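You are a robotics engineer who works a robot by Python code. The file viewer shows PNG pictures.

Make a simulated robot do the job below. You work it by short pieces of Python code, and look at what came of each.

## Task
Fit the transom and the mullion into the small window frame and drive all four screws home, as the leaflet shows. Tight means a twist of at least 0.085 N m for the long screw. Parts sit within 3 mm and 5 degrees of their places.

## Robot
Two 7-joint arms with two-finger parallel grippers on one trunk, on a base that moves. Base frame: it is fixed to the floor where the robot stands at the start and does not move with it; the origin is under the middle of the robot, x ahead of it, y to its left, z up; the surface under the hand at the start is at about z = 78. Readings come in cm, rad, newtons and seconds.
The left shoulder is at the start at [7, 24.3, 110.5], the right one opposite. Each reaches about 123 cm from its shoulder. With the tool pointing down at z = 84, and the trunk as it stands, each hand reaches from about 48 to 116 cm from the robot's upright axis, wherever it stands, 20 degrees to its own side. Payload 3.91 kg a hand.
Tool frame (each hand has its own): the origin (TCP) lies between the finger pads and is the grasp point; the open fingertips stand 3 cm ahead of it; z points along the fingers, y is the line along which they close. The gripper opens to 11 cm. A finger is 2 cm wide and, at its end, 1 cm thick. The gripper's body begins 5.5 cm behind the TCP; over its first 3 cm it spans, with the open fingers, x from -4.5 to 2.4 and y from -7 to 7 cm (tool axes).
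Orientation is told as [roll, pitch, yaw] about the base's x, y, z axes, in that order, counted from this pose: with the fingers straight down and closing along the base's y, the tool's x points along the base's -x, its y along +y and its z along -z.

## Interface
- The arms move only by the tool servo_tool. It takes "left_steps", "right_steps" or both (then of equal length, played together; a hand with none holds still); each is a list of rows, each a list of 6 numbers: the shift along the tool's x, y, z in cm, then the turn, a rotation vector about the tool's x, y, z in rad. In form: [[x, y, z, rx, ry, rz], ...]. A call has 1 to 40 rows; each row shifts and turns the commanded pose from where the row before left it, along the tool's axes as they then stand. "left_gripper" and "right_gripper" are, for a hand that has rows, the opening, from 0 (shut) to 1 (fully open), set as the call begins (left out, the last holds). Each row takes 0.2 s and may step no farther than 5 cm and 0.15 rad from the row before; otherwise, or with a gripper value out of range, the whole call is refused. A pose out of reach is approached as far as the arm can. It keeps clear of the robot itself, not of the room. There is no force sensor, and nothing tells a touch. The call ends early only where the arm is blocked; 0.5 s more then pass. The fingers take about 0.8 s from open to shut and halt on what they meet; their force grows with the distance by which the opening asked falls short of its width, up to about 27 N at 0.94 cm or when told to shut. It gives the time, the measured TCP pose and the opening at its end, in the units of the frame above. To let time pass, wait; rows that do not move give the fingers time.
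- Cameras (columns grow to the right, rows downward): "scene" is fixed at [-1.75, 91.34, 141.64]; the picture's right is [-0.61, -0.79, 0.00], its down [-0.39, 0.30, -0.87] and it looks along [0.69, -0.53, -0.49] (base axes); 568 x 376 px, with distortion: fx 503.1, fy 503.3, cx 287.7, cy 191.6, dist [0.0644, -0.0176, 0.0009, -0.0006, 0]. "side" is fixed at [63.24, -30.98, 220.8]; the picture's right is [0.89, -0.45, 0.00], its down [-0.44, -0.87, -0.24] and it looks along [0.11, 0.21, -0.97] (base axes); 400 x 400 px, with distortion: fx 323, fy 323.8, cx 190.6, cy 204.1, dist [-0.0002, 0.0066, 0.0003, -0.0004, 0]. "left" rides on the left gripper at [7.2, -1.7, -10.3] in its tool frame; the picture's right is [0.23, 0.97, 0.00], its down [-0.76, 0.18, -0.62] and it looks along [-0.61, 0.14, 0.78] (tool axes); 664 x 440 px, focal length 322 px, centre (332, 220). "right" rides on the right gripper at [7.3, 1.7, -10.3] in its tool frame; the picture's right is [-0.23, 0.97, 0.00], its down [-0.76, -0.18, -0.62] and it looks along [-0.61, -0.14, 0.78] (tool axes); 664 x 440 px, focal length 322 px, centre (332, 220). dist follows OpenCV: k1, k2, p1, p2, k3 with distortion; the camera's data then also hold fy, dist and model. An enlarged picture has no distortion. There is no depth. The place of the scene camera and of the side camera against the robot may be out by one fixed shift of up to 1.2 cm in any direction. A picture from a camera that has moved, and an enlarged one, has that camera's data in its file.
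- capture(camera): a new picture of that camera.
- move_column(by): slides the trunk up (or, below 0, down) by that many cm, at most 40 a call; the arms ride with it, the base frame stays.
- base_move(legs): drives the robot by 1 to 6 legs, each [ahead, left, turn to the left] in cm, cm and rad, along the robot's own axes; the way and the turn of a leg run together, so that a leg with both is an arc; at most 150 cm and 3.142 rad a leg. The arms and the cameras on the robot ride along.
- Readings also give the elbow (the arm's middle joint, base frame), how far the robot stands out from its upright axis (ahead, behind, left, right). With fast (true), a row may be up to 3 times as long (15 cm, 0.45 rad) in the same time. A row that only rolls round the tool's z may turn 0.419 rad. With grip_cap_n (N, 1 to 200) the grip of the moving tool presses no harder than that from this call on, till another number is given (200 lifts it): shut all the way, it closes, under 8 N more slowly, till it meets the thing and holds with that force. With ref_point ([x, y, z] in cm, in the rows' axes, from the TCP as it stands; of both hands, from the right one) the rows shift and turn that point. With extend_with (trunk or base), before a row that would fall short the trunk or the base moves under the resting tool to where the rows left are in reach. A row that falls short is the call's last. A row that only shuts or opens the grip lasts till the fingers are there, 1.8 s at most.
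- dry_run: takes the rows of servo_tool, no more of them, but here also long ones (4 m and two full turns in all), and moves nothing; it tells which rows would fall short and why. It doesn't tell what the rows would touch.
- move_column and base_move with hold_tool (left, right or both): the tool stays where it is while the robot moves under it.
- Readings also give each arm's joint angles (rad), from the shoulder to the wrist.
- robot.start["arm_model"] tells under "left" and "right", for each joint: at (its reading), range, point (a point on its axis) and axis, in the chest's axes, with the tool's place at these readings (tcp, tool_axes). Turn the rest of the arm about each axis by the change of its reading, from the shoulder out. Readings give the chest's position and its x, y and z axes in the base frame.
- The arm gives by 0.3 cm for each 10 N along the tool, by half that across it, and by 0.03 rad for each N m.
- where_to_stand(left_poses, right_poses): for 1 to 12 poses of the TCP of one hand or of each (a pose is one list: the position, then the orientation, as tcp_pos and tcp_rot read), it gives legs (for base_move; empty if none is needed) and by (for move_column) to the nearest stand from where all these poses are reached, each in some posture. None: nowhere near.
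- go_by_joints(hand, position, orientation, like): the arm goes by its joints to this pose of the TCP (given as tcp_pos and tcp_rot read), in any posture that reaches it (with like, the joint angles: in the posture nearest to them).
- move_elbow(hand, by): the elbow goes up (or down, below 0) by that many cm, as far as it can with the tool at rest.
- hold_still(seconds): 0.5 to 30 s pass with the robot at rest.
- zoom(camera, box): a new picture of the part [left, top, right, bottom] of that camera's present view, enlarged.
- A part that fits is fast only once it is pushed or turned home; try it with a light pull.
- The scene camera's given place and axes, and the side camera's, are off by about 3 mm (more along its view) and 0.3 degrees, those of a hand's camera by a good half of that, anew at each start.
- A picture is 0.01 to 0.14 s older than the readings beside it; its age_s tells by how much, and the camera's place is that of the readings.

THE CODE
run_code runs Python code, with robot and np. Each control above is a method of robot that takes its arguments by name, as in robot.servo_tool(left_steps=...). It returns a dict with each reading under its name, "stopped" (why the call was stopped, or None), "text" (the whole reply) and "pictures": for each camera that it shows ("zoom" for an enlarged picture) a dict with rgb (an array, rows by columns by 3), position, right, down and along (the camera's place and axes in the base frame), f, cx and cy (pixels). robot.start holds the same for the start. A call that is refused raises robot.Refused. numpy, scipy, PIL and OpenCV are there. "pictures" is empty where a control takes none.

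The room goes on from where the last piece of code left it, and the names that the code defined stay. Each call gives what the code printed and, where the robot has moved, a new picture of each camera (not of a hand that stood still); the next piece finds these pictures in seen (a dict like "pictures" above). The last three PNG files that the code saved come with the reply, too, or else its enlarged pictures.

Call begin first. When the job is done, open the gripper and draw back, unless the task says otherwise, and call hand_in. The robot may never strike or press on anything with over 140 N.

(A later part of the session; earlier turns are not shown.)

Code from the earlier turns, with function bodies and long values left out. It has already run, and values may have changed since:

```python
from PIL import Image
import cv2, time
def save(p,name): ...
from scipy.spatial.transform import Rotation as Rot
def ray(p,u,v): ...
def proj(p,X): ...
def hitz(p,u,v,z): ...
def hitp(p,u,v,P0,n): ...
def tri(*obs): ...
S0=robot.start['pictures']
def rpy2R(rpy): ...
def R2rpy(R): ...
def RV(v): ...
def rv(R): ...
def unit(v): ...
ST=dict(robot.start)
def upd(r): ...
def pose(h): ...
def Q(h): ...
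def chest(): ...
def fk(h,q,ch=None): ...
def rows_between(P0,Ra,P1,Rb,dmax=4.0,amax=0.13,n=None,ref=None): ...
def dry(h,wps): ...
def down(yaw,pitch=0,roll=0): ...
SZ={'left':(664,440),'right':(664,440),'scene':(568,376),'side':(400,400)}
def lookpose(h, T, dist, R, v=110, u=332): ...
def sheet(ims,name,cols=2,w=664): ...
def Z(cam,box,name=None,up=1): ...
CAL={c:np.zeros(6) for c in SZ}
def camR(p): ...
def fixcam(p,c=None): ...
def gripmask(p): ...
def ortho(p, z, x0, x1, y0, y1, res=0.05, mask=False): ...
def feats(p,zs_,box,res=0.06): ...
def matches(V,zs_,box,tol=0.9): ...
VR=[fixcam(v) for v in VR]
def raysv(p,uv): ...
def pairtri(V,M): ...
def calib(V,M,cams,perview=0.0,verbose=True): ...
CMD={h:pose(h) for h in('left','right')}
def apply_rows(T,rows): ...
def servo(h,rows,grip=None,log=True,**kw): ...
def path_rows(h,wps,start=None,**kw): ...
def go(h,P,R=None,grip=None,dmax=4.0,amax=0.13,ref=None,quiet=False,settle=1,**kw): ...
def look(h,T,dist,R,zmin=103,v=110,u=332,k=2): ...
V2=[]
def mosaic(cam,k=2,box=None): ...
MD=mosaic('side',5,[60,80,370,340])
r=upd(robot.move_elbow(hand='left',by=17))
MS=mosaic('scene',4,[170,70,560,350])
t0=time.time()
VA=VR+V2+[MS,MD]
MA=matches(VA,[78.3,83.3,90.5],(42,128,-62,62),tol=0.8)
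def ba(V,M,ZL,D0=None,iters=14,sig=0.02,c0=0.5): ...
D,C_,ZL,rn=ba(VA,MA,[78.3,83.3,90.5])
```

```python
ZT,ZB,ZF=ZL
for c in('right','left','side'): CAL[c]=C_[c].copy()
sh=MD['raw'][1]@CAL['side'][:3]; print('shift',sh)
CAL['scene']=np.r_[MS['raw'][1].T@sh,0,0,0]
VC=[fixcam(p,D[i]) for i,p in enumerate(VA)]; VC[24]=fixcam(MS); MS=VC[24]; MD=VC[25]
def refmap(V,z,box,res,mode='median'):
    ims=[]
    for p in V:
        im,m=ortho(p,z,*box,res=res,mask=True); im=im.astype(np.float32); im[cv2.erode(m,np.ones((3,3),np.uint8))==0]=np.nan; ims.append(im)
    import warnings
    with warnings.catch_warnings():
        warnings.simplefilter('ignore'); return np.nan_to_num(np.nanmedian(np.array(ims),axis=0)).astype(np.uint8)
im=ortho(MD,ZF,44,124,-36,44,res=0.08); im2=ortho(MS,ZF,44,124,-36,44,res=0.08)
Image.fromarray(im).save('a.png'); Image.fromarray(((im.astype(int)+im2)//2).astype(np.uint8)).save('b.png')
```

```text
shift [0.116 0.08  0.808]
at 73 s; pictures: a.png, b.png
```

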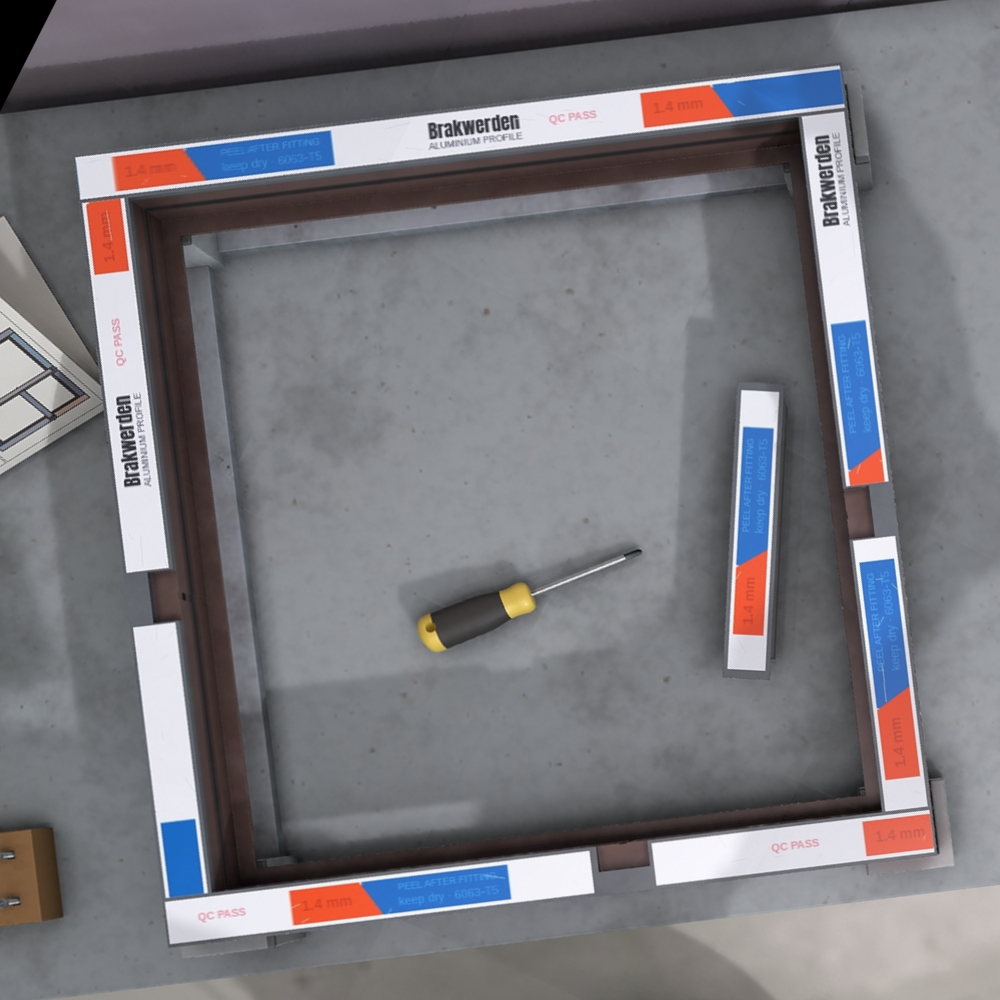

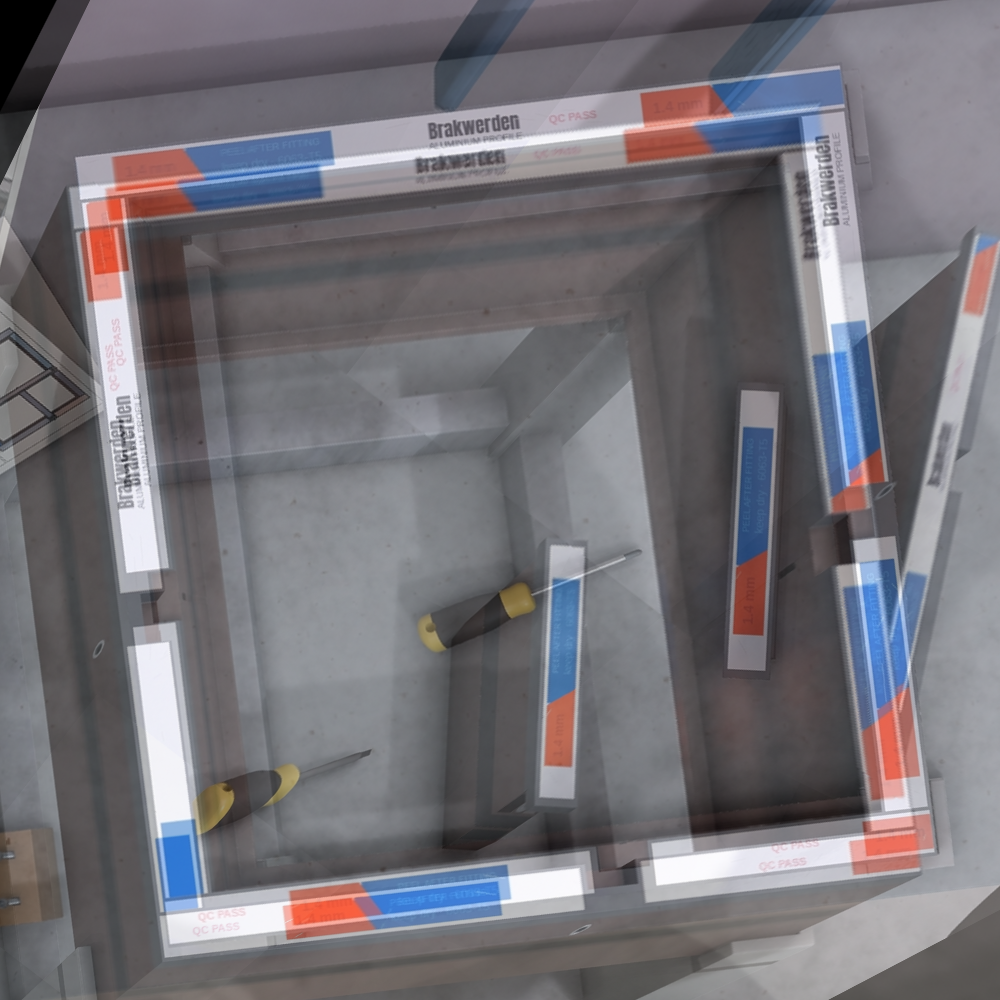

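```python
BOX=(42,128,-66,62); RES=0.05
t0=time.time()
VH=[v for v in VC if v['cam']!='scene']
REF={'F':refmap(VH,ZF,BOX,RES),'T':refmap(VH,ZT,BOX,RES)}
print(time.time()-t0)
def px2w(u,v,z,box=BOX,res=RES): return np.array([box[1]-v*res,box[3]-u*res,z])
def solvepose(p,W,uv,c0=None,sp=None,sr=None,spx=1.0):
    hand=p['cam'] in('left','right'); cm=CAL[p['cam']]; c0=cm if c0 is None else c0
    s=np.array([sp or (.07 if hand else 2)]*3+[sr or (.002 if hand else .02)]*3); x=c0.copy(); 
    for it in range(12):
        r=(np.atleast_2d(proj(fixcam(p,x),W))-uv); c=max(1.2*spx,np.percentile(np.linalg.norm(r,axis=1),40)*1.5,12*spx*0.6**it)
        w=np.repeat(1/(1+(r**2).sum(1)/c**2),2)/spx
        Jm=np.array([((np.atleast_2d(proj(fixcam(p,x+e),W))-uv)-r).ravel()/1e-5 for e in np.eye(6)*1e-5]).T*w[:,None]
        H=Jm.T@Jm+np.diag(1/s**2); x=x-np.linalg.solve(H,Jm.T@(r.ravel()*w)+(x-cm)/s**2)
    return x,np.linalg.norm(np.atleast_2d(proj(fixcam(p,x),W))-uv,axis=1),np.sqrt(np.diag(np.linalg.inv(H)))
W=np.array([px2w(*a,ZF,(44,124,-36,44),0.08) for a in[(168,943),(76,156),(841,66),(936,853)]])
uv=proj(MS,[px2w(*a,ZF,(44,124,-36,44),0.08) for a in[(163,957),(72,188),(819,103),(920,872)]])
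x,rn_,_=solvepose(MS,W,uv,spx=3,sp=.5); print(x,rn_); CAL['scene']=x; MS=fixcam(MS)
Image.fromarray(REF['F'][::2,::2]).save('a.png')
im2=ortho(MS,ZF,44,124,-36,44,res=0.08);Image.fromarray(((im.astype(int)+im2)//2).astype(np.uint8)).resize((600,600)).save('b.png')
```

```text
Python died in this piece (out of memory, or a crash in a library). The names are as they were before it; the robot is as its last call left it.
at 73 s; pictures: none, as the robot has not moved
```

```python
def Hplane(p,O,eu,ev):
    # homography from plane index coords (u,v) -> picture index coords
    K=np.array([[p['f'],0,p['cx']-.5],[0,p.get('fy',p['f']),p['cy']-.5],[0,0,1]]); Rc=np.array([p['right'],p['down'],p['along']])
    return K@Rc@np.c_[eu,ev,np.array(O)-p['position']]
def warp(p,O,eu,ev,size,mask=False):
    H=Hplane(p,O,eu,ev); fl=cv2.WARP_INVERSE_MAP
    im=cv2.warpPerspective(np.asarray(p['rgb']).astype(np.uint8),H,size,flags=fl|cv2.INTER_LINEAR)
    if not mask: return im
    m=cv2.warpPerspective(gripmask(p),H,size,flags=fl|cv2.INTER_NEAREST)
    m[(H[2,0]*np.arange(size[0],dtype=np.float32)[None]+H[2,1]*np.arange(size[1],dtype=np.float32)[:,None]+H[2,2])<2]=0
    return im,m
def ortho(p,z,x0,x1,y0,y1,res=0.05,mask=False):
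    return warp(p,[x1,y1,z],[0,-res,0],[-res,0,0],(int(round((y1-y0)/res)),int(round((x1-x0)/res))),mask)
def refmap(V,z,box,res):
    n=int(round((box[1]-box[0])/res)); out=[]
    for a in range(0,n,200):
        b=min(n,a+200); ims=[];cnt=0
        for p in V:
            im,m=ortho(p,z,box[1]-b*res,box[1]-a*res,box[2],box[3],res=res,mask=True); m=cv2.erode(m,np.ones((3,3),np.uint8))
            if m.any(): im[m==0]=255; ims.append(im); cnt=cnt+m.astype(np.int16)
        if not ims: out.append(np.zeros((b-a,im.shape[1],3),np.uint8)); continue
        s=np.sort(np.array(ims),axis=0); idx=np.broadcast_to((np.maximum(cnt-1,0)//2)[None,...,None],(1,)+s.shape[1:])
        out.append(np.take_along_axis(s,idx.astype(np.intp),0)[0])
    return np.vstack(out)
BOX=(42,128,-66,62); RES=0.05
t0=time.time()
VH=[v for v in VC if v['cam']!='scene']
REF={'F':refmap(VH,ZF,BOX,RES),'T':refmap(VH,ZT,BOX,RES)}
print(time.time()-t0)
def px2w(u,v,z,box=BOX,res=RES): return np.array([box[1]-v*res,box[3]-u*res,z])
def solvepose(p,W,uv,c0=None,sp=None,sr=None,spx=1.0):
    hand=p['cam'] in('left','right'); cm=CAL[p['cam']]; c0=cm if c0 is None else c0
    s=np.array([sp or (.07 if hand else 2)]*3+[sr or (.002 if hand else .02)]*3); x=c0.copy(); 
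    for it in range(12):
        r=(np.atleast_2d(proj(fixcam(p,x),W))-uv); c=max(1.2*spx,np.percentile(np.linalg.norm(r,axis=1),40)*1.5,12*spx*0.6**it)
        w=np.repeat(1/(1+(r**2).sum(1)/c**2),2)/spx
        Jm=np.array([((np.atleast_2d(proj(fixcam(p,x+e),W))-uv)-r).ravel()/1e-5 for e in np.eye(6)*1e-5]).T*w[:,None]
        H=Jm.T@Jm+np.diag(1/s**2); x=x-np.linalg.solve(H,Jm.T@(r.ravel()*w)+(x-cm)/s**2)
    return x,np.linalg.norm(np.atleast_2d(proj(fixcam(p,x),W))-uv,axis=1),np.sqrt(np.diag(np.linalg.inv(H)))
W=np.array([px2w(*a,ZF,(44,124,-36,44),0.08) for a in[(168,943),(76,156),(841,66),(936,853)]])
uv=proj(MS,[px2w(*a,ZF,(44,124,-36,44),0.08) for a in[(163,957),(72,188),(819,103),(920,872)]])
x,rn_,_=solvepose(MS,W,uv,spx=3,sp=.5); print(x,rn_); CAL['scene']=x; MS=fixcam(MS)
Image.fromarray(REF['F'][::2,::2]).save('a.png')
```

```text
16.71054720878601
[-0.266 -0.837 -0.472  0.006 -0.005  0.001] [0.431 2.277 1.527 0.176]
at 73 s; pictures: a.png
```

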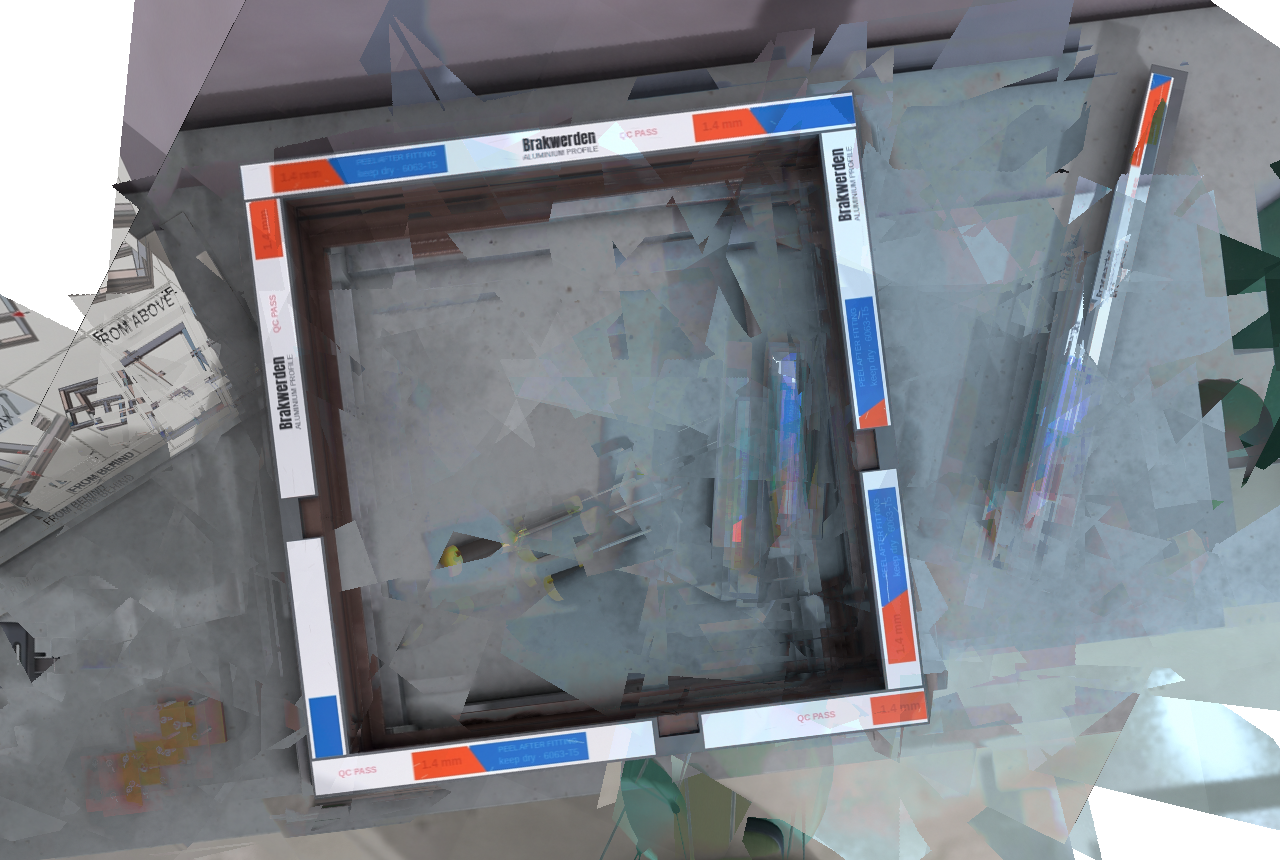

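```python
def bandpass(im,m=None,s1=1.3,s2=7):
    g=np.log(cv2.cvtColor(im,cv2.COLOR_RGB2GRAY).astype(np.float32)+25)
    return cv2.GaussianBlur(g,(0,0),s1)-cv2.GaussianBlur(g,(0,0),s2)
def refbp(V,z):
    ims=[];cnt=0
    for p in V:
        im,m=ortho(p,z,*BOX,res=RES,mask=True); m=cv2.erode(m,np.ones((25,25),np.uint8))
        b=np.clip(bandpass(im)*(600 if z<80 else 150)+128,0,254).astype(np.uint8); b[m==0]=255; ims.append(b); cnt=cnt+m.astype(np.int16)
    out=np.zeros(cnt.shape,np.float32)
    for a in range(0,cnt.shape[0],200):
        s=np.sort(np.array([i[a:a+200] for i in ims]),axis=0); c=cnt[a:a+200].astype(np.intp)
        out[a:a+200]=(np.take_along_axis(s,(np.maximum(c-1,0)//2)[None],0)[0].astype(np.float32)+np.take_along_axis(s,np.minimum(c//2,len(ims)-1)[None],0)[0])/2-128
    out[cnt==0]=0
    return out
RB={'T':refbp(VH,ZT),'F':refbp(VH,ZF)}
# frame direction from the outer edges of the white film
g=cv2.cvtColor(REF['F'],cv2.COLOR_RGB2GRAY).astype(np.float32)
def edgefit(a,b,rng,n=60):
    a=np.array(a,float);b=np.array(b,float);t=unit(b-a);nn=np.array([-t[1],t[0]]);pts=[]
    for s in np.linspace(rng[0],rng[1],n):
        c=a+(b-a)*s; ts=np.arange(-10,10,.25); pr=cv2.remap(g,(c[0]+nn[0]*ts).astype(np.float32)[None],(c[1]+nn[1]*ts).astype(np.float32)[None],cv2.INTER_LINEAR)[0]
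        d=cv2.GaussianBlur(np.gradient(pr)[None],(0,0),3)[0]; k=np.argmax(d); pts.append(px2w(*(c+nn*ts[k]),ZF)[:2])
    vx,vy,x0,y0=cv2.fitLine(np.array(pts,np.float32),cv2.DIST_HUBER,0.03,.001,.001).ravel(); return np.degrees(np.arctan(vy/vx)),x0,y0
NL,FL,FR,NR=(632,1590),(484,332),(1706,188),(1858,1444)
for a,b in((NL,FL),(FL,FR),(FR,NR),(NR,NL)): print(edgefit(a,b,(.05,.95)))
Image.fromarray(np.clip(RB['T'][::2,::2]*2+128,0,255).astype(np.uint8)).save('a.png')
```

```text
(np.float32(6.8629026), np.float32(78.794525), np.float32(33.999302))
(np.float32(-83.14352), np.float32(115.64235), np.float32(3.2622955))
(np.float32(6.858436), np.float32(87.84144), np.float32(-26.778105))
(np.float32(-83.132416), np.float32(51.903152), np.float32(2.1810896))
at 73 s; pictures: a.png
```

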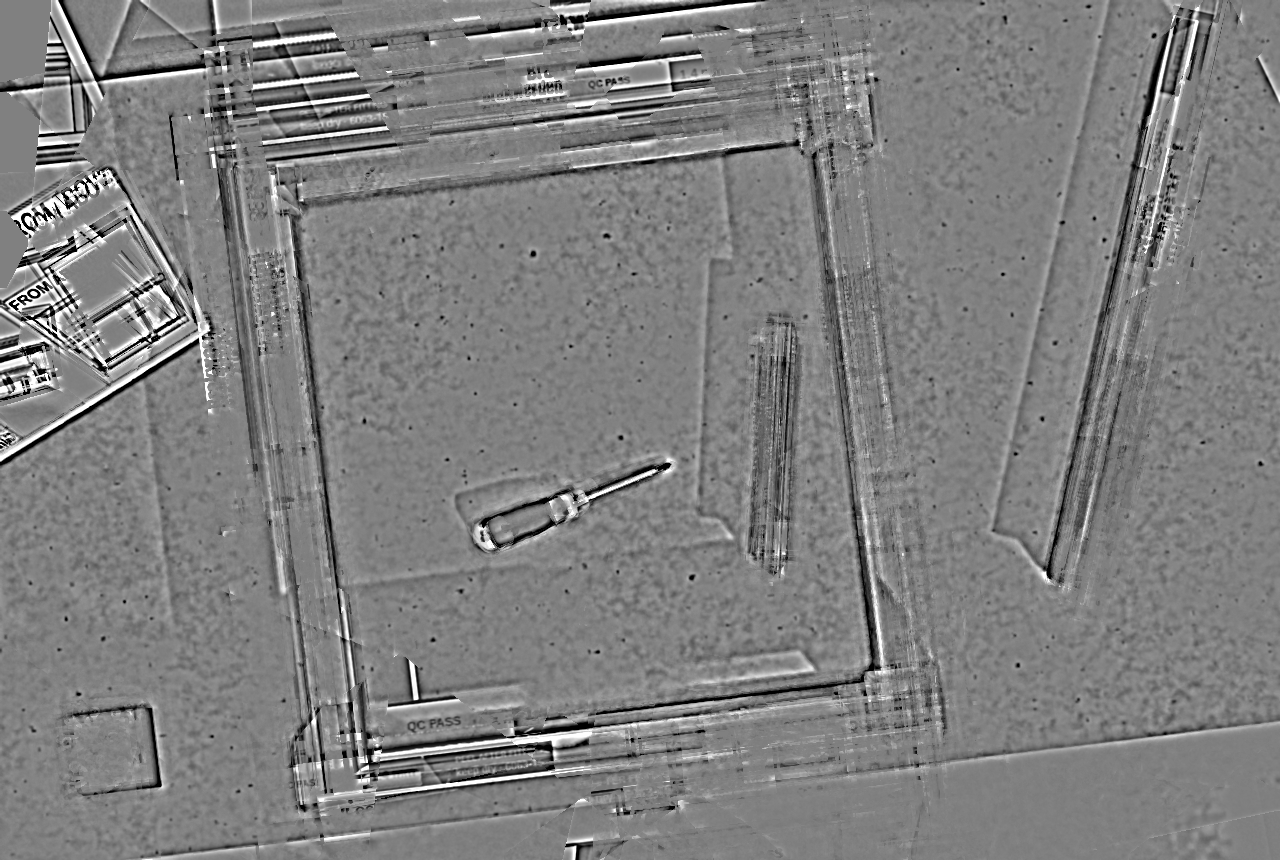

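```python
TH=np.radians(6.86); EU=np.array([np.cos(TH),np.sin(TH),0]); EV=np.array([-np.sin(TH),np.cos(TH),0]); EZ=np.array([0,0,1.])
RF=np.c_[EU,EV,EZ]
OF=EU*(np.array([51.903,2.181,0])@EU)+EV*(np.array([78.7945,33.9993,0])@EV)
def F2W(a,b=None,z=None):
    p=np.array(a if b is None else [a,b,z],float); return OF+p@RF.T
def W2F(P): return (np.array(P,float)-OF)@RF
print(OF,W2F([115.642,3.262,0]),W2F([87.841,-26.778,0]))
yy,xx=np.mgrid[0:RB['F'].shape[0],0:RB['F'].shape[1]].astype(np.float32)
aa=((BOX[1]-yy*RES-OF[0])*EU[0]+(BOX[3]-xx*RES-OF[1])*EU[1]).astype(np.float32); bb=((BOX[1]-yy*RES-OF[0])*EV[0]+(BOX[3]-xx*RES-OF[1])*EV[1]).astype(np.float32); del xx,yy
ring=(aa>0.3)&(aa<63.1)&(bb<-0.3)&(bb>-61.1)&~((aa>3.0)&(aa<60.4)&(bb<-3.0)&(bb>-58.4))
tab=(aa>0)&(aa<66)&((bb>4)|(bb<-64.5)|((aa>7)&(aa<57)&(bb<-6)&(bb>-55.5)))
def nearseg(A,B,r):
    A=W2F([*A,0]);B=W2F([*B,0]);d=(B-A)[:2];t=np.clip(((aa-A[0])*d[0]+(bb-A[1])*d[1])/(d@d),0,1); return np.hypot(aa-A[0]-t*d[0],bb-A[1]-t*d[1])<r
tab&=~nearseg((74,13),(82,-5),4.5)&~nearseg((71,-15),(96,-15.5),5)&~nearseg((70,-44),(128,-57),6)&~nearseg((53,51),(53,51),8)&~nearseg((103,50),(88,75),12)&~nearseg((103,47),(128,60),12)
KP={'F':cv2.goodFeaturesToTrack(RB['F'],500,0.02,22,mask=ring.astype(np.uint8),blockSize=9)[:,0].astype(int),
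    'T':cv2.goodFeaturesToTrack(RB['T'],900,0.003,24,mask=tab.astype(np.uint8),blockSize=13)[:,0].astype(int)}
print({k:len(v) for k,v in KP.items()}); del aa,bb
def patchmatch(p,layer,srch=10,minc=0.6):
    z={'T':ZT,'F':ZF}[layer]; hw={'T':22,'F':12}[layer]
    im,m=ortho(p,z,*BOX,res=RES,mask=True); b=bandpass(im); R_=RB[layer]; W=[];uv=[];s=hw+srch
    for u,v in KP[layer]:
        if min(u,v)<s+1 or v+s+1>=b.shape[0] or u+s+1>=b.shape[1] or not m[v-s:v+s+1,u-s:u+s+1].all(): continue
        c=cv2.matchTemplate(b[v-s:v+s+1,u-s:u+s+1],R_[v-hw:v+hw+1,u-hw:u+hw+1],cv2.TM_CCOEFF_NORMED); j,i=np.unravel_index(c.argmax(),c.shape)
        if c[j,i]<minc or min(i,j)==0 or max(i,j)==2*srch: continue
        gx=(c[j,i+1]-c[j,i-1])/2;gy=(c[j+1,i]-c[j-1,i])/2
        Hh=np.array([[c[j,i+1]+c[j,i-1]-2*c[j,i],(c[j+1,i+1]+c[j-1,i-1]-c[j+1,i-1]-c[j-1,i+1])/4],[0,c[j+1,i]+c[j-1,i]-2*c[j,i]]]);Hh[1,0]=Hh[0,1]
        if np.linalg.eigvalsh(Hh)[1]>-0.004: continue
        d=-np.linalg.solve(Hh,[gx,gy])
        if np.abs(d).max()>1.2: continue
        W.append(px2w(u,v,z));uv.append(proj(p,px2w(u+i-srch+d[0],v+j-srch+d[1],z)))
    return np.array(W).reshape(-1,3),np.array(uv).reshape(-1,2)
def localize(p,layers='TF',srch=10,quiet=False,c0=None):
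    p=fixcam(p,c0); o=[patchmatch(p,l,srch) for l in layers]; W=np.vstack([a[0] for a in o]);uv=np.vstack([a[1] for a in o])
    if len(W)<5: print('localize: too few',len(W)); p['c']=CAL[p['cam']].copy(); p['nin']=0; return p
    spx=max(0.4,p['f']/np.median(np.linalg.norm(W-p['position'],axis=1))*0.02)
    x,r,sd_=solvepose(p,W,uv,c0=c0,spx=spx); q=fixcam(p,x); q['c']=x; q['nin']=int((r<2*spx).sum())
    if not quiet: print('loc',p['cam'],[len(a[0]) for a in o],'inl',q['nin'],'med px %.2f'%np.median(r),'d',((x-CAL[p['cam']])*[1,1,1,100,100,100]).round(2),'sd',sd_[:3].round(3))
    return q
for i in range(2): MS=localize(MS,srch=14); CAL['scene']=MS['c']
print(CAL['scene']); _=localize(MD); _=localize(VA[9]); print(D[9]-_['c'])
def ticks(im,O,res,step=1.0,lab=None):
    # O = coordinates at the top left (horizontal, vertical); both fall to the right and down
    im=im.copy(); h,w=im.shape[:2]
    for ax,n in((0,w),(1,h)):
        for t in np.arange(np.floor(O[ax]/step*2)*step/2,O[ax]-n*res,-step/2):
            k=int(round((O[ax]-t)/res)); big=abs(t/step-round(t/step))<1e-6; L=12 if big else 6
            if ax==0: cv2.line(im,(k,0),(k,L),(0,255,0),1); big and cv2.putText(im,'%g'%round(t,2),(k-12,25),0,0.38,(0,255,0),1)
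            else: cv2.line(im,(0,k),(L,k),(0,255,0),1); big and cv2.putText(im,'%g'%round(t,2),(14,k+4),0,0.38,(0,255,0),1)
    return im
def topview(p,a,b,z,half=4,res=0.02,gain=1.0):
    n=int(2*half/res); im=warp(p,F2W(a+half,b+half,z),-EV*res,-EU*res,(n,n))
    if gain!=1: im=(255*(im/255.)**(1/gain)).astype(np.uint8)
    return ticks(im,(b+half,a+half),res)
sheet([topview(VC[i],a,b,ZF,gain=1.4) for i,a,b in[(17,28,-2),(19,28,-2),(21,28,-2),(2,28,-59.5),(6,28,-59.5),(3,28,-59.5),(10,2,-36.5),(11,2,-36.5),(25,2,-36.5)]],'a.png',cols=3,w=400)
```

```text
[48.513 30.356  0.   ] [ 63.412 -34.918   0.   ] [ 32.222 -61.423   0.   ]
code22:14: RuntimeWarning: invalid value encountered in divide
  A=W2F([*A,0]);B=W2F([*B,0]);d=(B-A)[:2];t=np.clip(((aa-A[0])*d[0]+(bb-A[1])*d[1])/(d@d),0,1); return np.hypot(aa-A[0]-t*d[0],bb-A[1]-t*d[1])<r
{'F': 73, 'T': 812}
loc scene [313, 65] inl 356 med px 0.20 d [ 0.14  0.06  0.23  0.05 -0.08  0.02] sd [0.012 0.013 0.012]
loc scene [309, 66] inl 355 med px 0.20 d [ 0.  0.  0.  0. -0.  0.] sd [0.012 0.013 0.012]
[-0.124 -0.78  -0.245  0.006 -0.005  0.001]
loc side [607, 69] inl 662 med px 0.09 d [ 0.01 -0.02 -0.   -0.01 -0.01 -0.  ] sd [0.03  0.032 0.007]
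loc right [79, 4] inl 73 med px 0.22 d [ 0.06  0.07  0.02 -0.1  -0.   -0.15] sd [0.019 0.025 0.01 ]
[-0.005  0.002 -0.003  0.     0.     0.   ]
at 73 s; pictures: a.png
```

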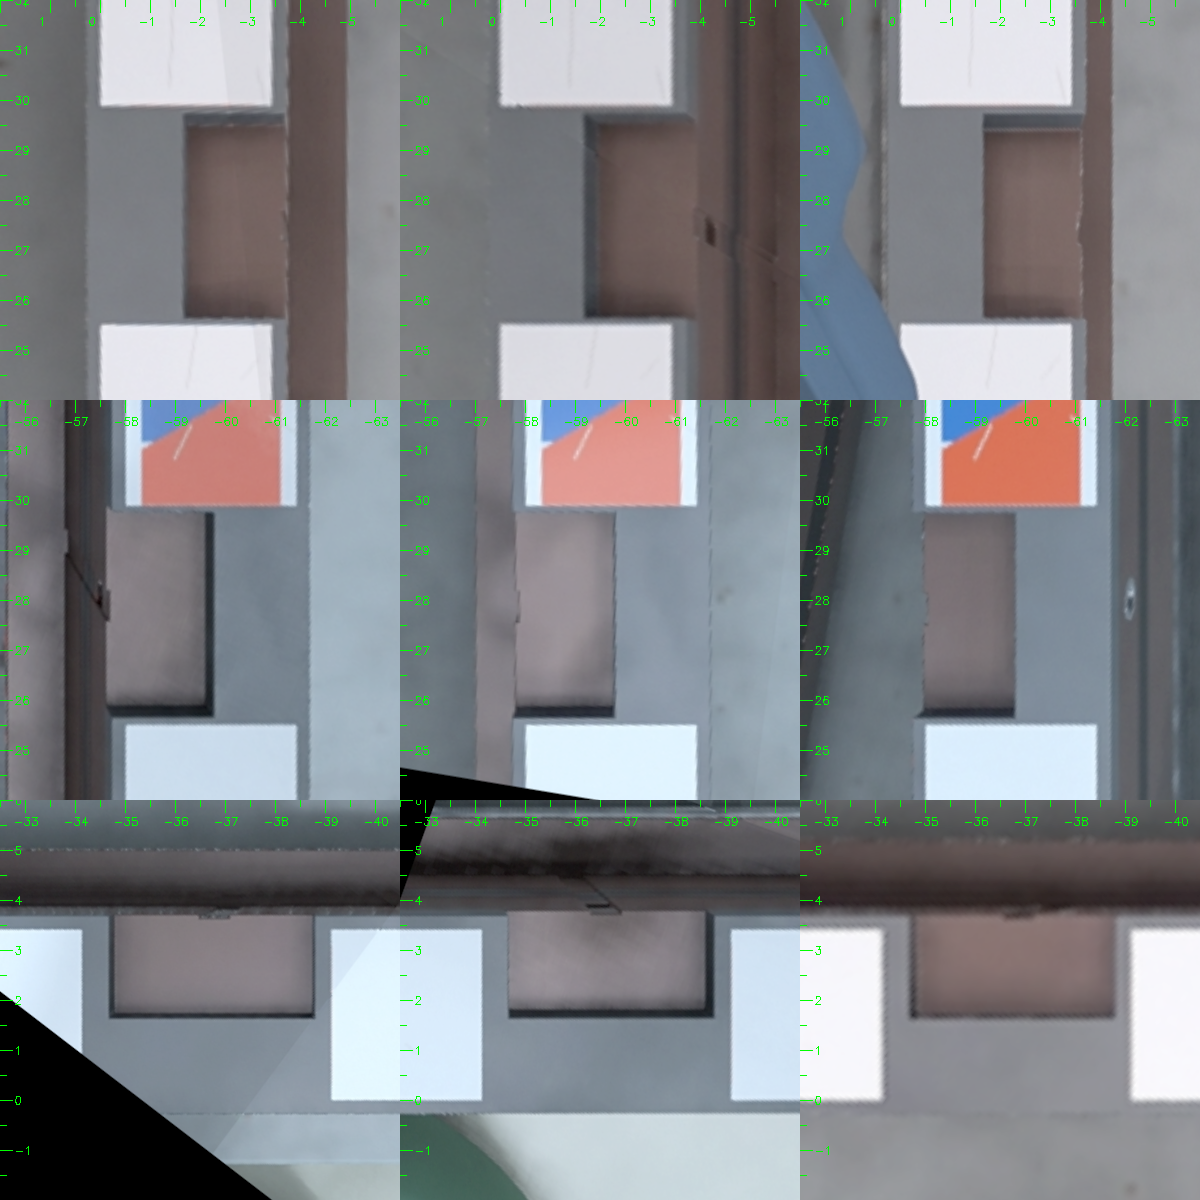

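```python
def topview2(p,C,ang,ha,hb,res=0.02,gain=1.0,off=(0,0)):
    eu=np.array([np.cos(ang),np.sin(ang),0]);ev=np.array([-np.sin(ang),np.cos(ang),0])
    im=warp(p,np.array(C)+eu*(off[0]+ha)+ev*(off[1]+hb),-ev*res,-eu*res,(int(2*hb/res),int(2*ha/res)))
    if gain!=1: im=(255*(im/255.)**(1/gain)).astype(np.uint8)
    return ticks(im,(off[1]+hb,off[0]+ha),res)
TC=np.array([97.3,-49.8,ZB]); TA=np.radians(-13.0)
sheet([topview2(VC[i],TC,TA,4,4,gain=1.4,off=(o,0)) for i,o in[(15,-27),(6,-27),(25,-27),(14,6),(4,6),(25,6),(14,27),(2,27),(25,27)]],'a.png',cols=3,w=400)
MC=np.array([82.7,-15.7,ZB]); MAn=np.radians(-3.0)
sheet([topview2(VC[i],MC,MAn,4,4,gain=1.4,off=(o,0)) for i,o in[(9,-11),(12,-11),(4,-11),(9,11),(12,11),(6,11)]],'b.png',cols=3,w=400)
```

```text
at 73 s; pictures: a.png, b.png
```

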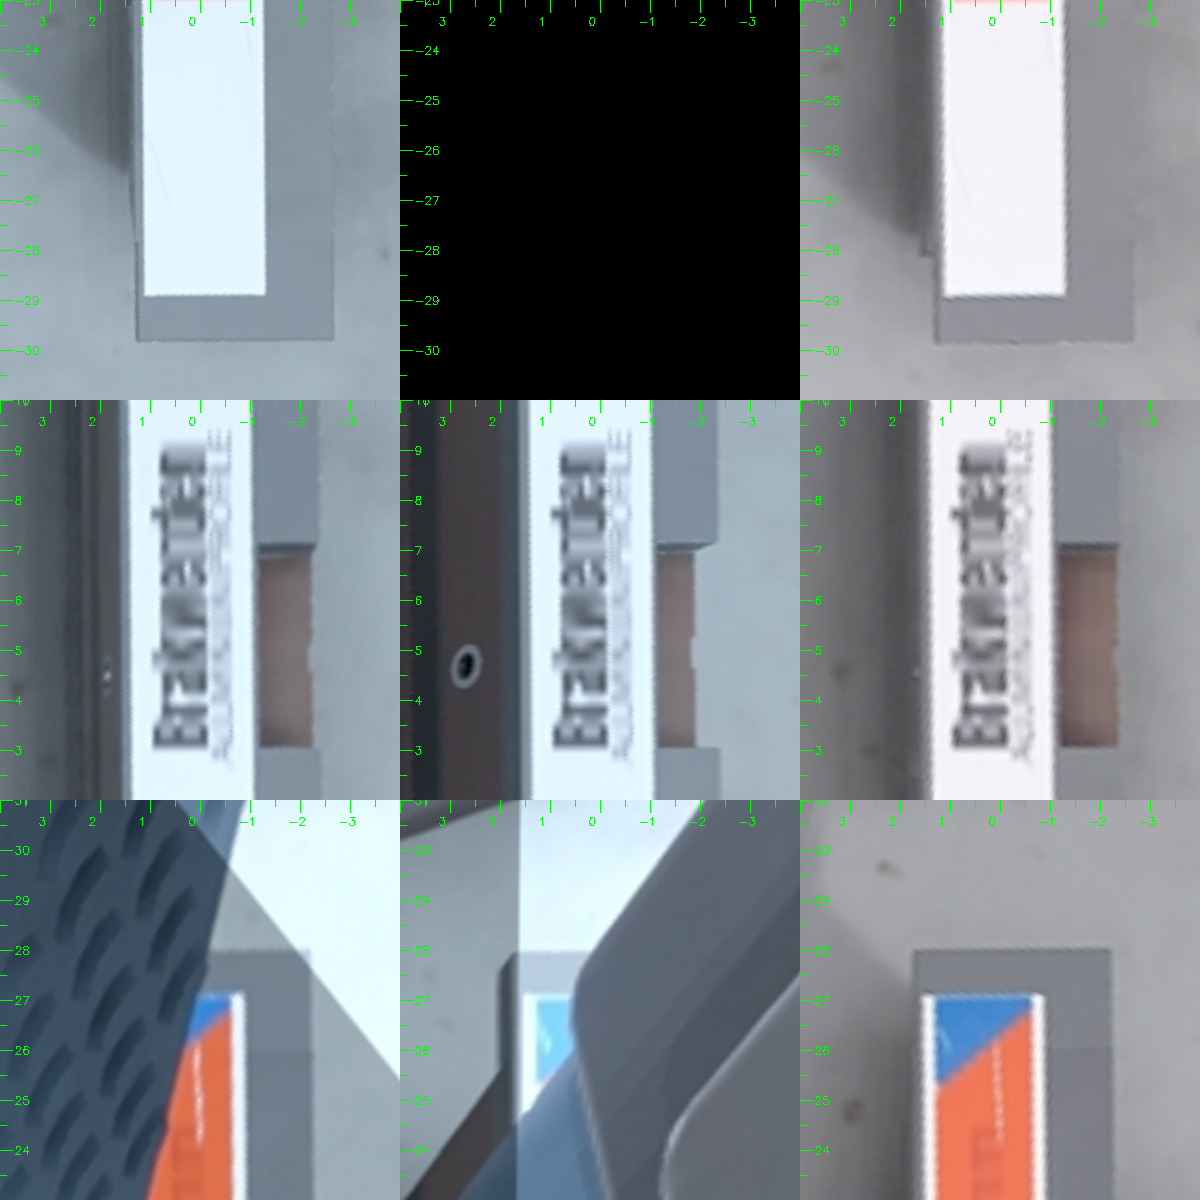

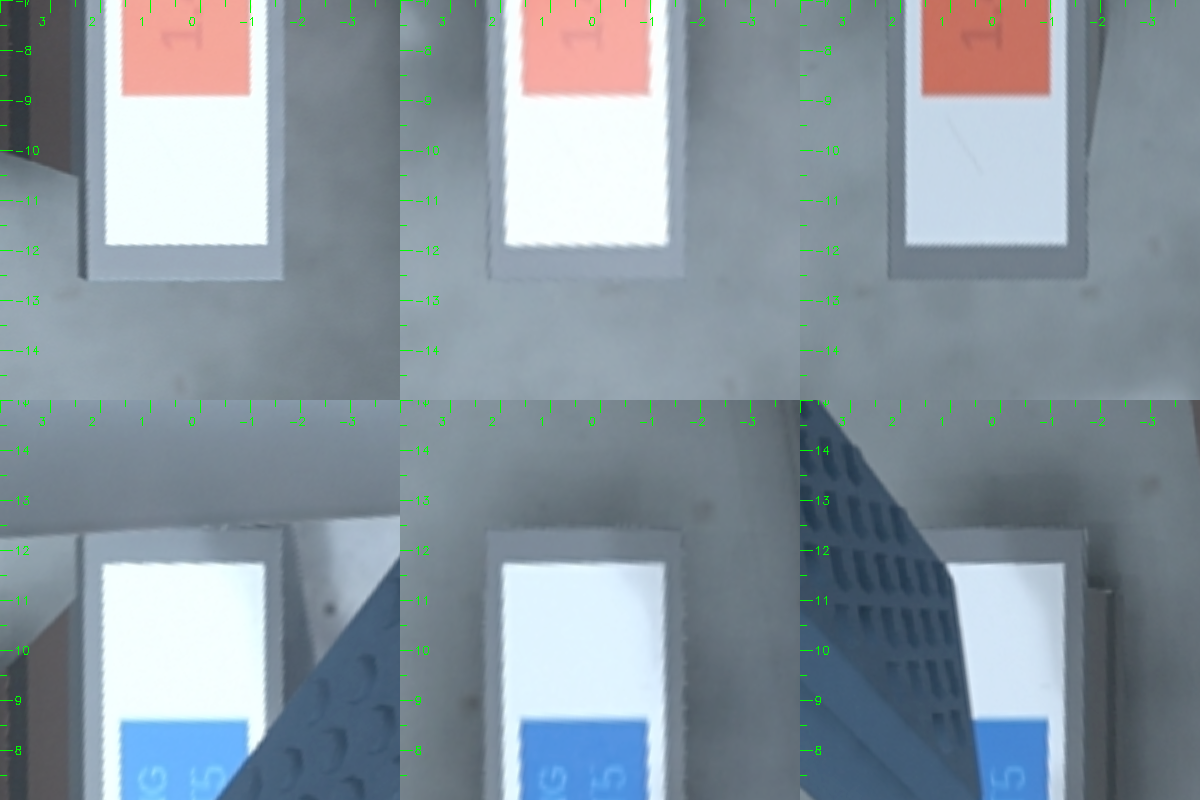

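```python
def dirs(ang): return np.array([np.cos(ang),np.sin(ang),0]),np.array([-np.sin(ang),np.cos(ang),0])
e1,e2=dirs(TA); TC0=TC+e1*-0.91+e2*-0.47; TA0=TA+np.radians(0.436)
e1,e2=dirs(MAn); MC0=MC+e1*-0.065+e2*0.28; MA0=MAn+np.radians(0.11)
print(TC0,np.degrees(TA0),MC0,np.degrees(MA0))
def faceview(p,C,eh,h0,z0,hh=4,hz=4,res=0.02,gain=1.8):
    # vertical plane through C along eh; eh grows to the LEFT of the picture
    O=np.array([C[0],C[1],z0+hz])+eh*(h0+hh)
    im=warp(p,O,-eh*res,-EZ*res,(int(2*hh/res),int(2*hz/res))); im=(255*(im/255.)**(1/gain)).astype(np.uint8)
    return ticks(im,(h0+hh,z0+hz),res)
e1,e2=dirs(MA0); t1,t2=dirs(TA0)
ims=[faceview(MS,MC0+e2*2,e1,10,81),faceview(MS,MC0+e2*2,e1,-10,81),faceview(VC[13],MC0+e2*2,e1,10,81),faceview(VC[13],MC0+e2*2,e1,-10,81),
     faceview(VC[2],TC0+t2*2,t1,-26,81),faceview(VC[2],TC0+t2*2,t1,6,81),
     faceview(MS,F2W(0,0.28,0),EU,27.7,88.5),faceview(MS,F2W(-0.28,0,0),EV,-36.7,88.5),faceview(VC[3],F2W(0,-61.72,0),EU,27.7,88.5),
     faceview(VC[9],F2W(0,-57.72,0),EU,27.7,88.5),faceview(VC[11],F2W(0,-57.72,0),EU,27.7,88.5),faceview(VC[4],F2W(3.72,0,0),EV,-36.7,88.5)]
sheet(ims,'a.png',cols=4,w=400)
```

```text
[ 96.308 -50.053  83.656] -12.564 [ 82.65  -15.417  83.656] -2.89
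at 73 s; pictures: a.png
```

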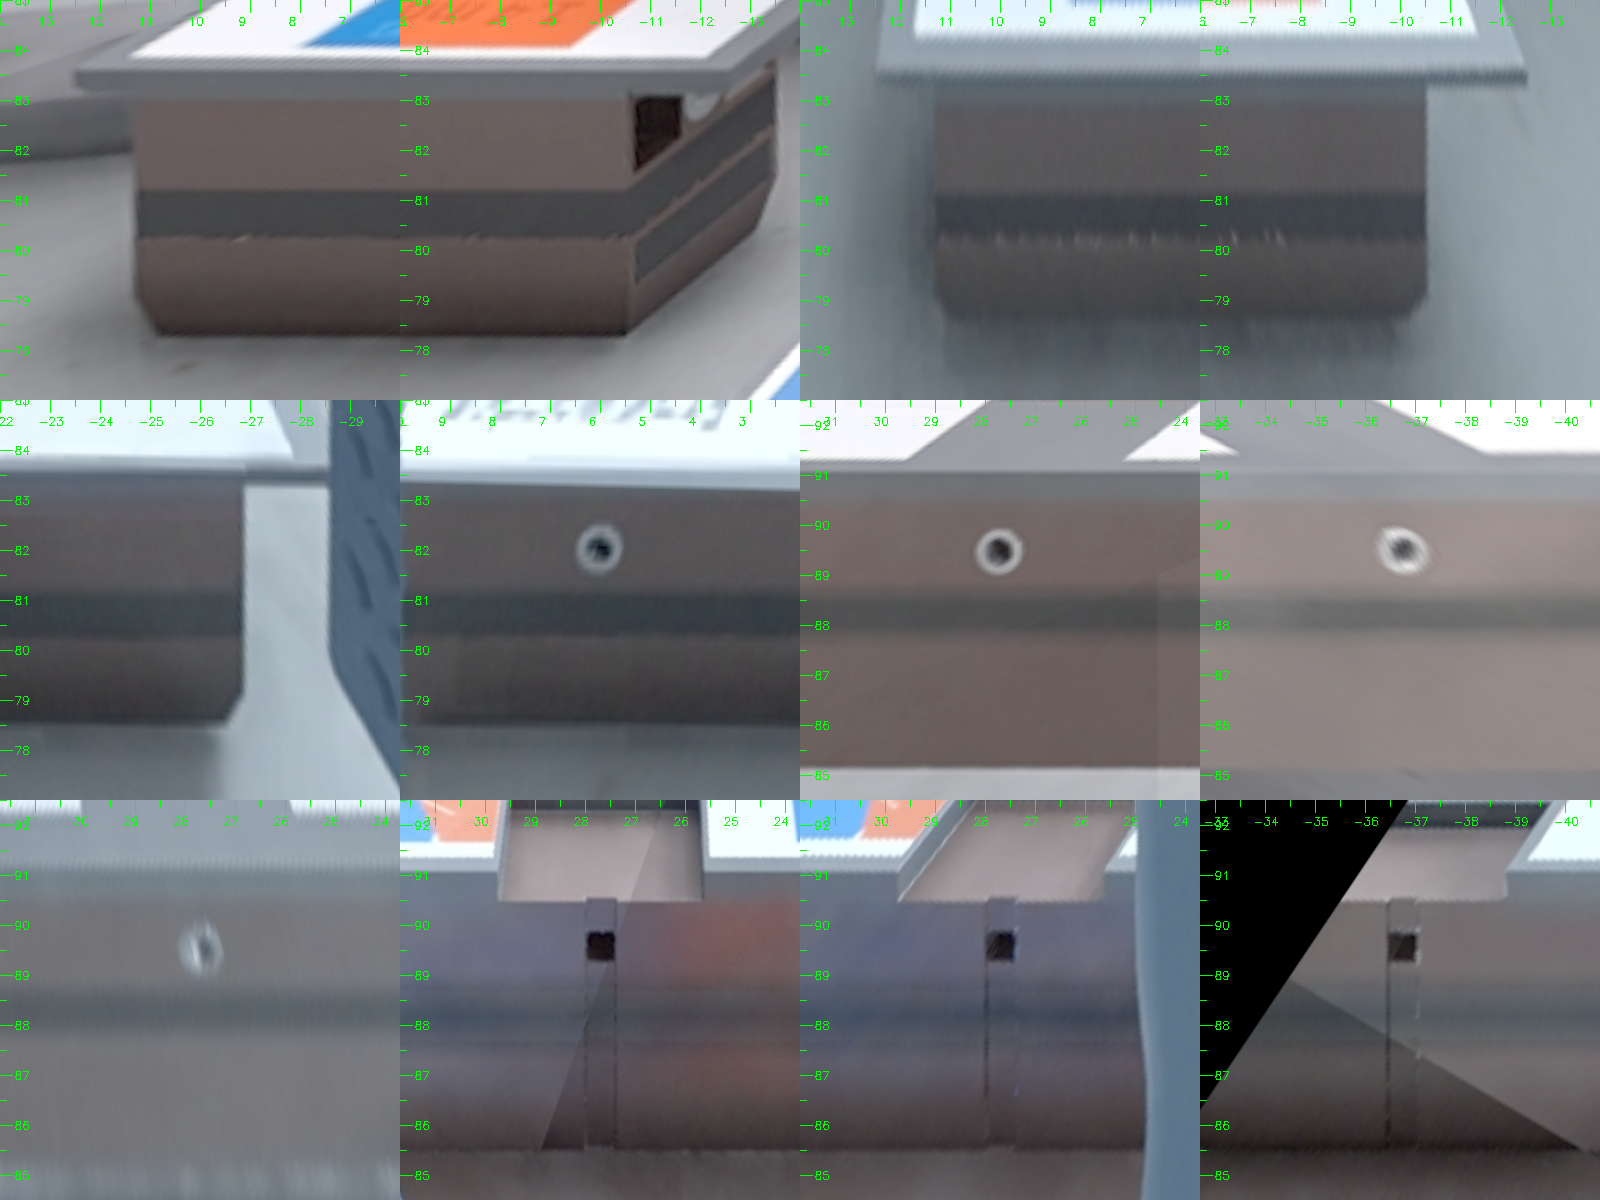

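```python
HE={}
for h in('right','left'):
    vs=[p for p in VA if p['cam']==h]
    o=np.mean([p['tcp'][1].T@(p['raw'][0]-p['tcp'][0]) for p in vs],0); R=Rot.from_matrix([p['tcp'][1].T@p['raw'][1] for p in vs]).mean().as_matrix()
    print(h,o); o=np.array([7.3,1.7,-10.3]) if h=='right' else np.array([7.2,-1.7,-10.3])
    HE[h]=(o+R@CAL[h][:3],R@RV(CAL[h][3:]))
def truepose(p):
    o,Rc=HE[p['cam']]; R=camR(p)@Rc.T; return p['position']-R@o,R
for p in VC:
    if 'cmd' in p:
        P,R=truepose(p); print(p['cam'],P-p['cmd'][0],(rv(R@p['cmd'][1].T)*100).round(2),'|',P-p['tcp'][0],(rv(R@p['tcp'][1].T)*100).round(2))
e1,e2=dirs(MA0); GM=MC0-e1*0.8
go('right',[GM[0],GM[1],103],down(MA0),grip=0.66)
go('right',[GM[0],GM[1],96],down(MA0),settle=3)
def snap(h,k=2,layers='TF',quiet=False):
    p=localize(mosaic(h,k,[0,0,664,440]),layers,quiet=quiet); P,R=truepose(p)
    if not quiet: print(' true-cmd',P-CMD[h][0],(rv(R@CMD[h][1].T)*100).round(2))
    return p
p=snap('right')
```

```text
right [  7.259   1.633 -10.328]
left [  7.273  -1.659 -10.33 ]
right [ 0.025 -0.092  0.018] [-0.2  -0.24  0.43] | [ 0.018 -0.055 -0.059] [-0.1  -0.04  0.13]
right [ 0.087 -0.199  0.008] [ 0.08 -0.06  0.45] | [ 0.016 -0.017 -0.009] [-0.01  0.04 -0.02]
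right [ 0.025 -0.082  0.09 ] [-0.12  0.04 -0.01] | [ 0.022 -0.08   0.038] [-0.    0.11 -0.04]
right [ 0.061 -0.203 -0.069] [-0.4   0.03  0.24] | [-0.058 -0.141  0.014] [-0.1  -0.07  0.04]
right [-0.028 -0.06   0.179] [-0.53  0.06  0.45] | [-0.066 -0.12  -0.064] [-0.13  0.16 -0.02]
right [ 0.152 -0.08   0.091] [-0.42 -0.28 -0.03] | [-0.046 -0.142  0.057] [ 0.15 -0.15 -0.03]
right [ 0.156 -0.102  0.184] [-0.1   0.25  0.59] | [-0.042 -0.052 -0.013] [ 0.12  0.3  -0.11]
right [ 0.175 -0.185  0.145] [-0.26 -0.03  0.07] | [-0.09  -0.111 -0.011] [ 0.18 -0.06 -0.09]
left [-0.18   0.139  0.311] [-0.1   0.15 -0.06] | [-0.007 -0.018 -0.03 ] [-0.1  -0.05 -0.05]
left [-0.172  0.132  0.3  ] [ 0.02  0.23 -0.02] | [-0.03   0.009  0.019] [-0.08  0.03 -0.02]
left [-0.209  0.123  0.128] [ 0.29 -0.33  0.1 ] | [-0.022  0.124  0.019] [-0.1  -0.01 -0.  ]
left [-0.237  0.039  0.173] [ 0.16  0.05 -0.2 ] | [-0.133 -0.106  0.046] [0.09 0.11 0.2 ]
left [-0.254  0.161  0.242] [ 0.2  -0.23  0.15] | [-0.026 -0.044  0.057] [-0.08  0.12 -0.15]
left [-0.141 -0.116  0.316] [-0.19  0.28  0.1 ] | [-0.185 -0.034 -0.002] [-0.04  0.12 -0.07]
left [-0.197 -0.04   0.207] [ 0.3   0.05 -0.03] | [-0.069 -0.024  0.167] [0.16 0.07 0.17]
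left [-0.215 -0.01   0.176] [-0.2   0.11 -0.3 ] | [ 0.015  0.112 -0.004] [-0.18 -0.03 -0.1 ]
right at [ 81.88 -15.31 103.15] err [0.029 0.067 0.15 ] [-0.004  0.003 -0.001] w 7.31 q [ 2.05  0.62 -2.01  1.67 -1.2   1.4  -2.16]
right at [ 81.85 -15.39  96.09] err [-0.001 -0.013  0.09 ] [-0.004  0.003 -0.001] w 7.31 q [ 1.99  0.62 -2.05  1.69 -1.26  1.31 -2.14]
loc right [21, 2] inl 18 med px 0.28 d [ 0.05 -0.06  0.08 -0.03  0.01  0.01] sd [0.03  0.018 0.018]
 true-cmd [ 0.053 -0.105  0.07 ] [-0.32  0.47 -0.03]
at 77 s; pictures: scene, right, side, 270_zoom.png, 271_zoom.png, 272_zoom.png
```

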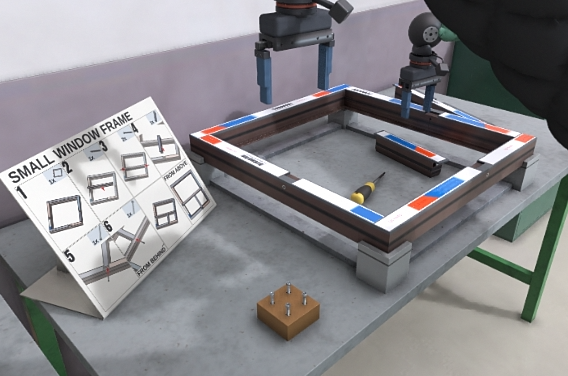

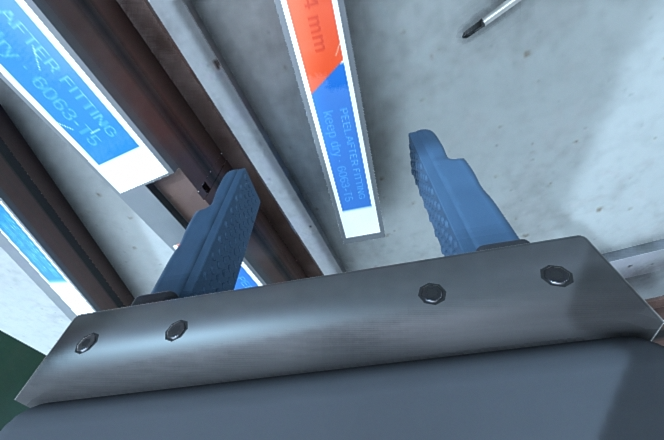

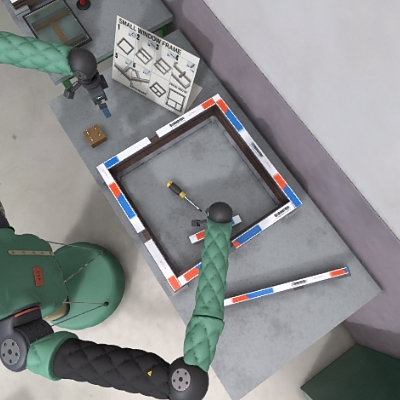

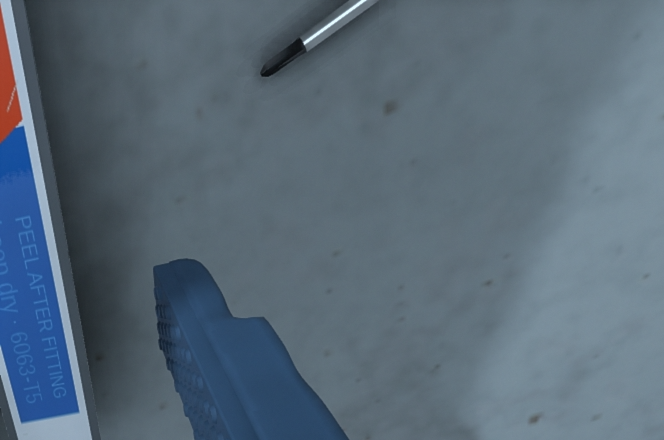

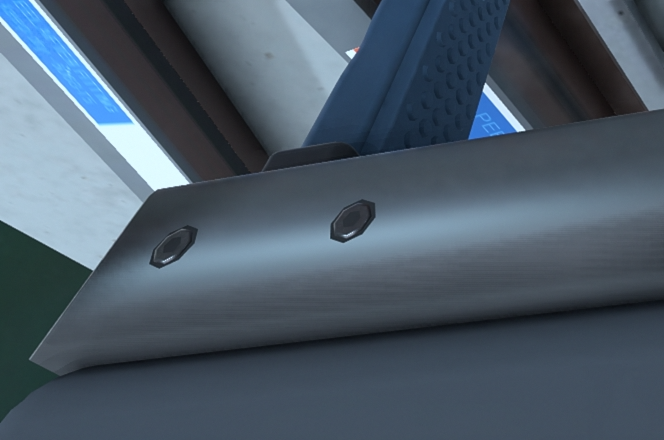

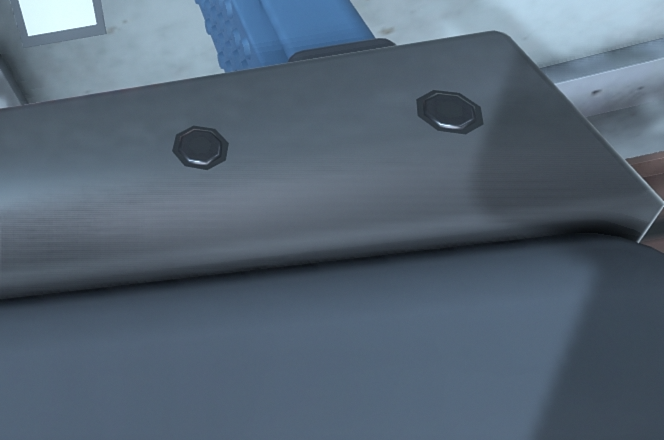

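```python
def nopic(): Image.new('RGB',(8,8)).save('n.png')
def gripmask(p):
    H,W=p['rgb'].shape[:2]; s=p['f']/322.2; m=np.ones((H,W),np.uint8)
    polys={'right':[[(0,440),(0,395),(70,310),(580,230),(664,300),(664,440)]],'left':[[(0,440),(0,280),(65,222),(575,298),(664,400),(664,440)]]}
    for pl in polys.get(p['cam'],[]):
        a=(np.array(pl,float)-[332,220])*s+[p['cx'],p['cy']]; cv2.fillPoly(m,[a.astype(np.int32)],0)
    return m
def grip(h,g,n=1,**kw):
    r=servo(h,[[0.]*6]*n,grip=g,log=False,**kw); print(h,'grip',ST[h+'_grip_width']); return r
go('right',[GM[0],GM[1]+0.1,88],dmax=2); go('right',[GM[0],GM[1]+0.1,84.55],dmax=1)
grip('right',0); grip('right',0,2)
go('right',[GM[0],GM[1]+0.1,86.5],dmax=0.7)
z=Z('scene',[350,90,470,190],'a.png',1.5)
```

```text
right at [ 81.79 -15.48  88.05] err [-0.061 -0.203  0.05 ] [-0.004  0.003 -0.001] w 7.31 q [ 1.9   0.61 -2.09  1.69 -1.33  1.23 -2.12]
right at [ 82.05 -15.38  84.65] err [ 0.199 -0.103  0.1  ] [-0.004  0.004 -0.001] w 7.31 q [ 1.86  0.6  -2.1   1.68 -1.36  1.19 -2.11]
right grip 4.01
right grip 4.01
right at [ 82.06 -15.3   86.48] err [ 0.209 -0.023 -0.02 ] [-0.003 -0.001 -0.001] w 4.01 q [ 1.88  0.61 -2.09  1.69 -1.36  1.21 -2.11]
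at 83 s; pictures: scene, right, side, a.png
```

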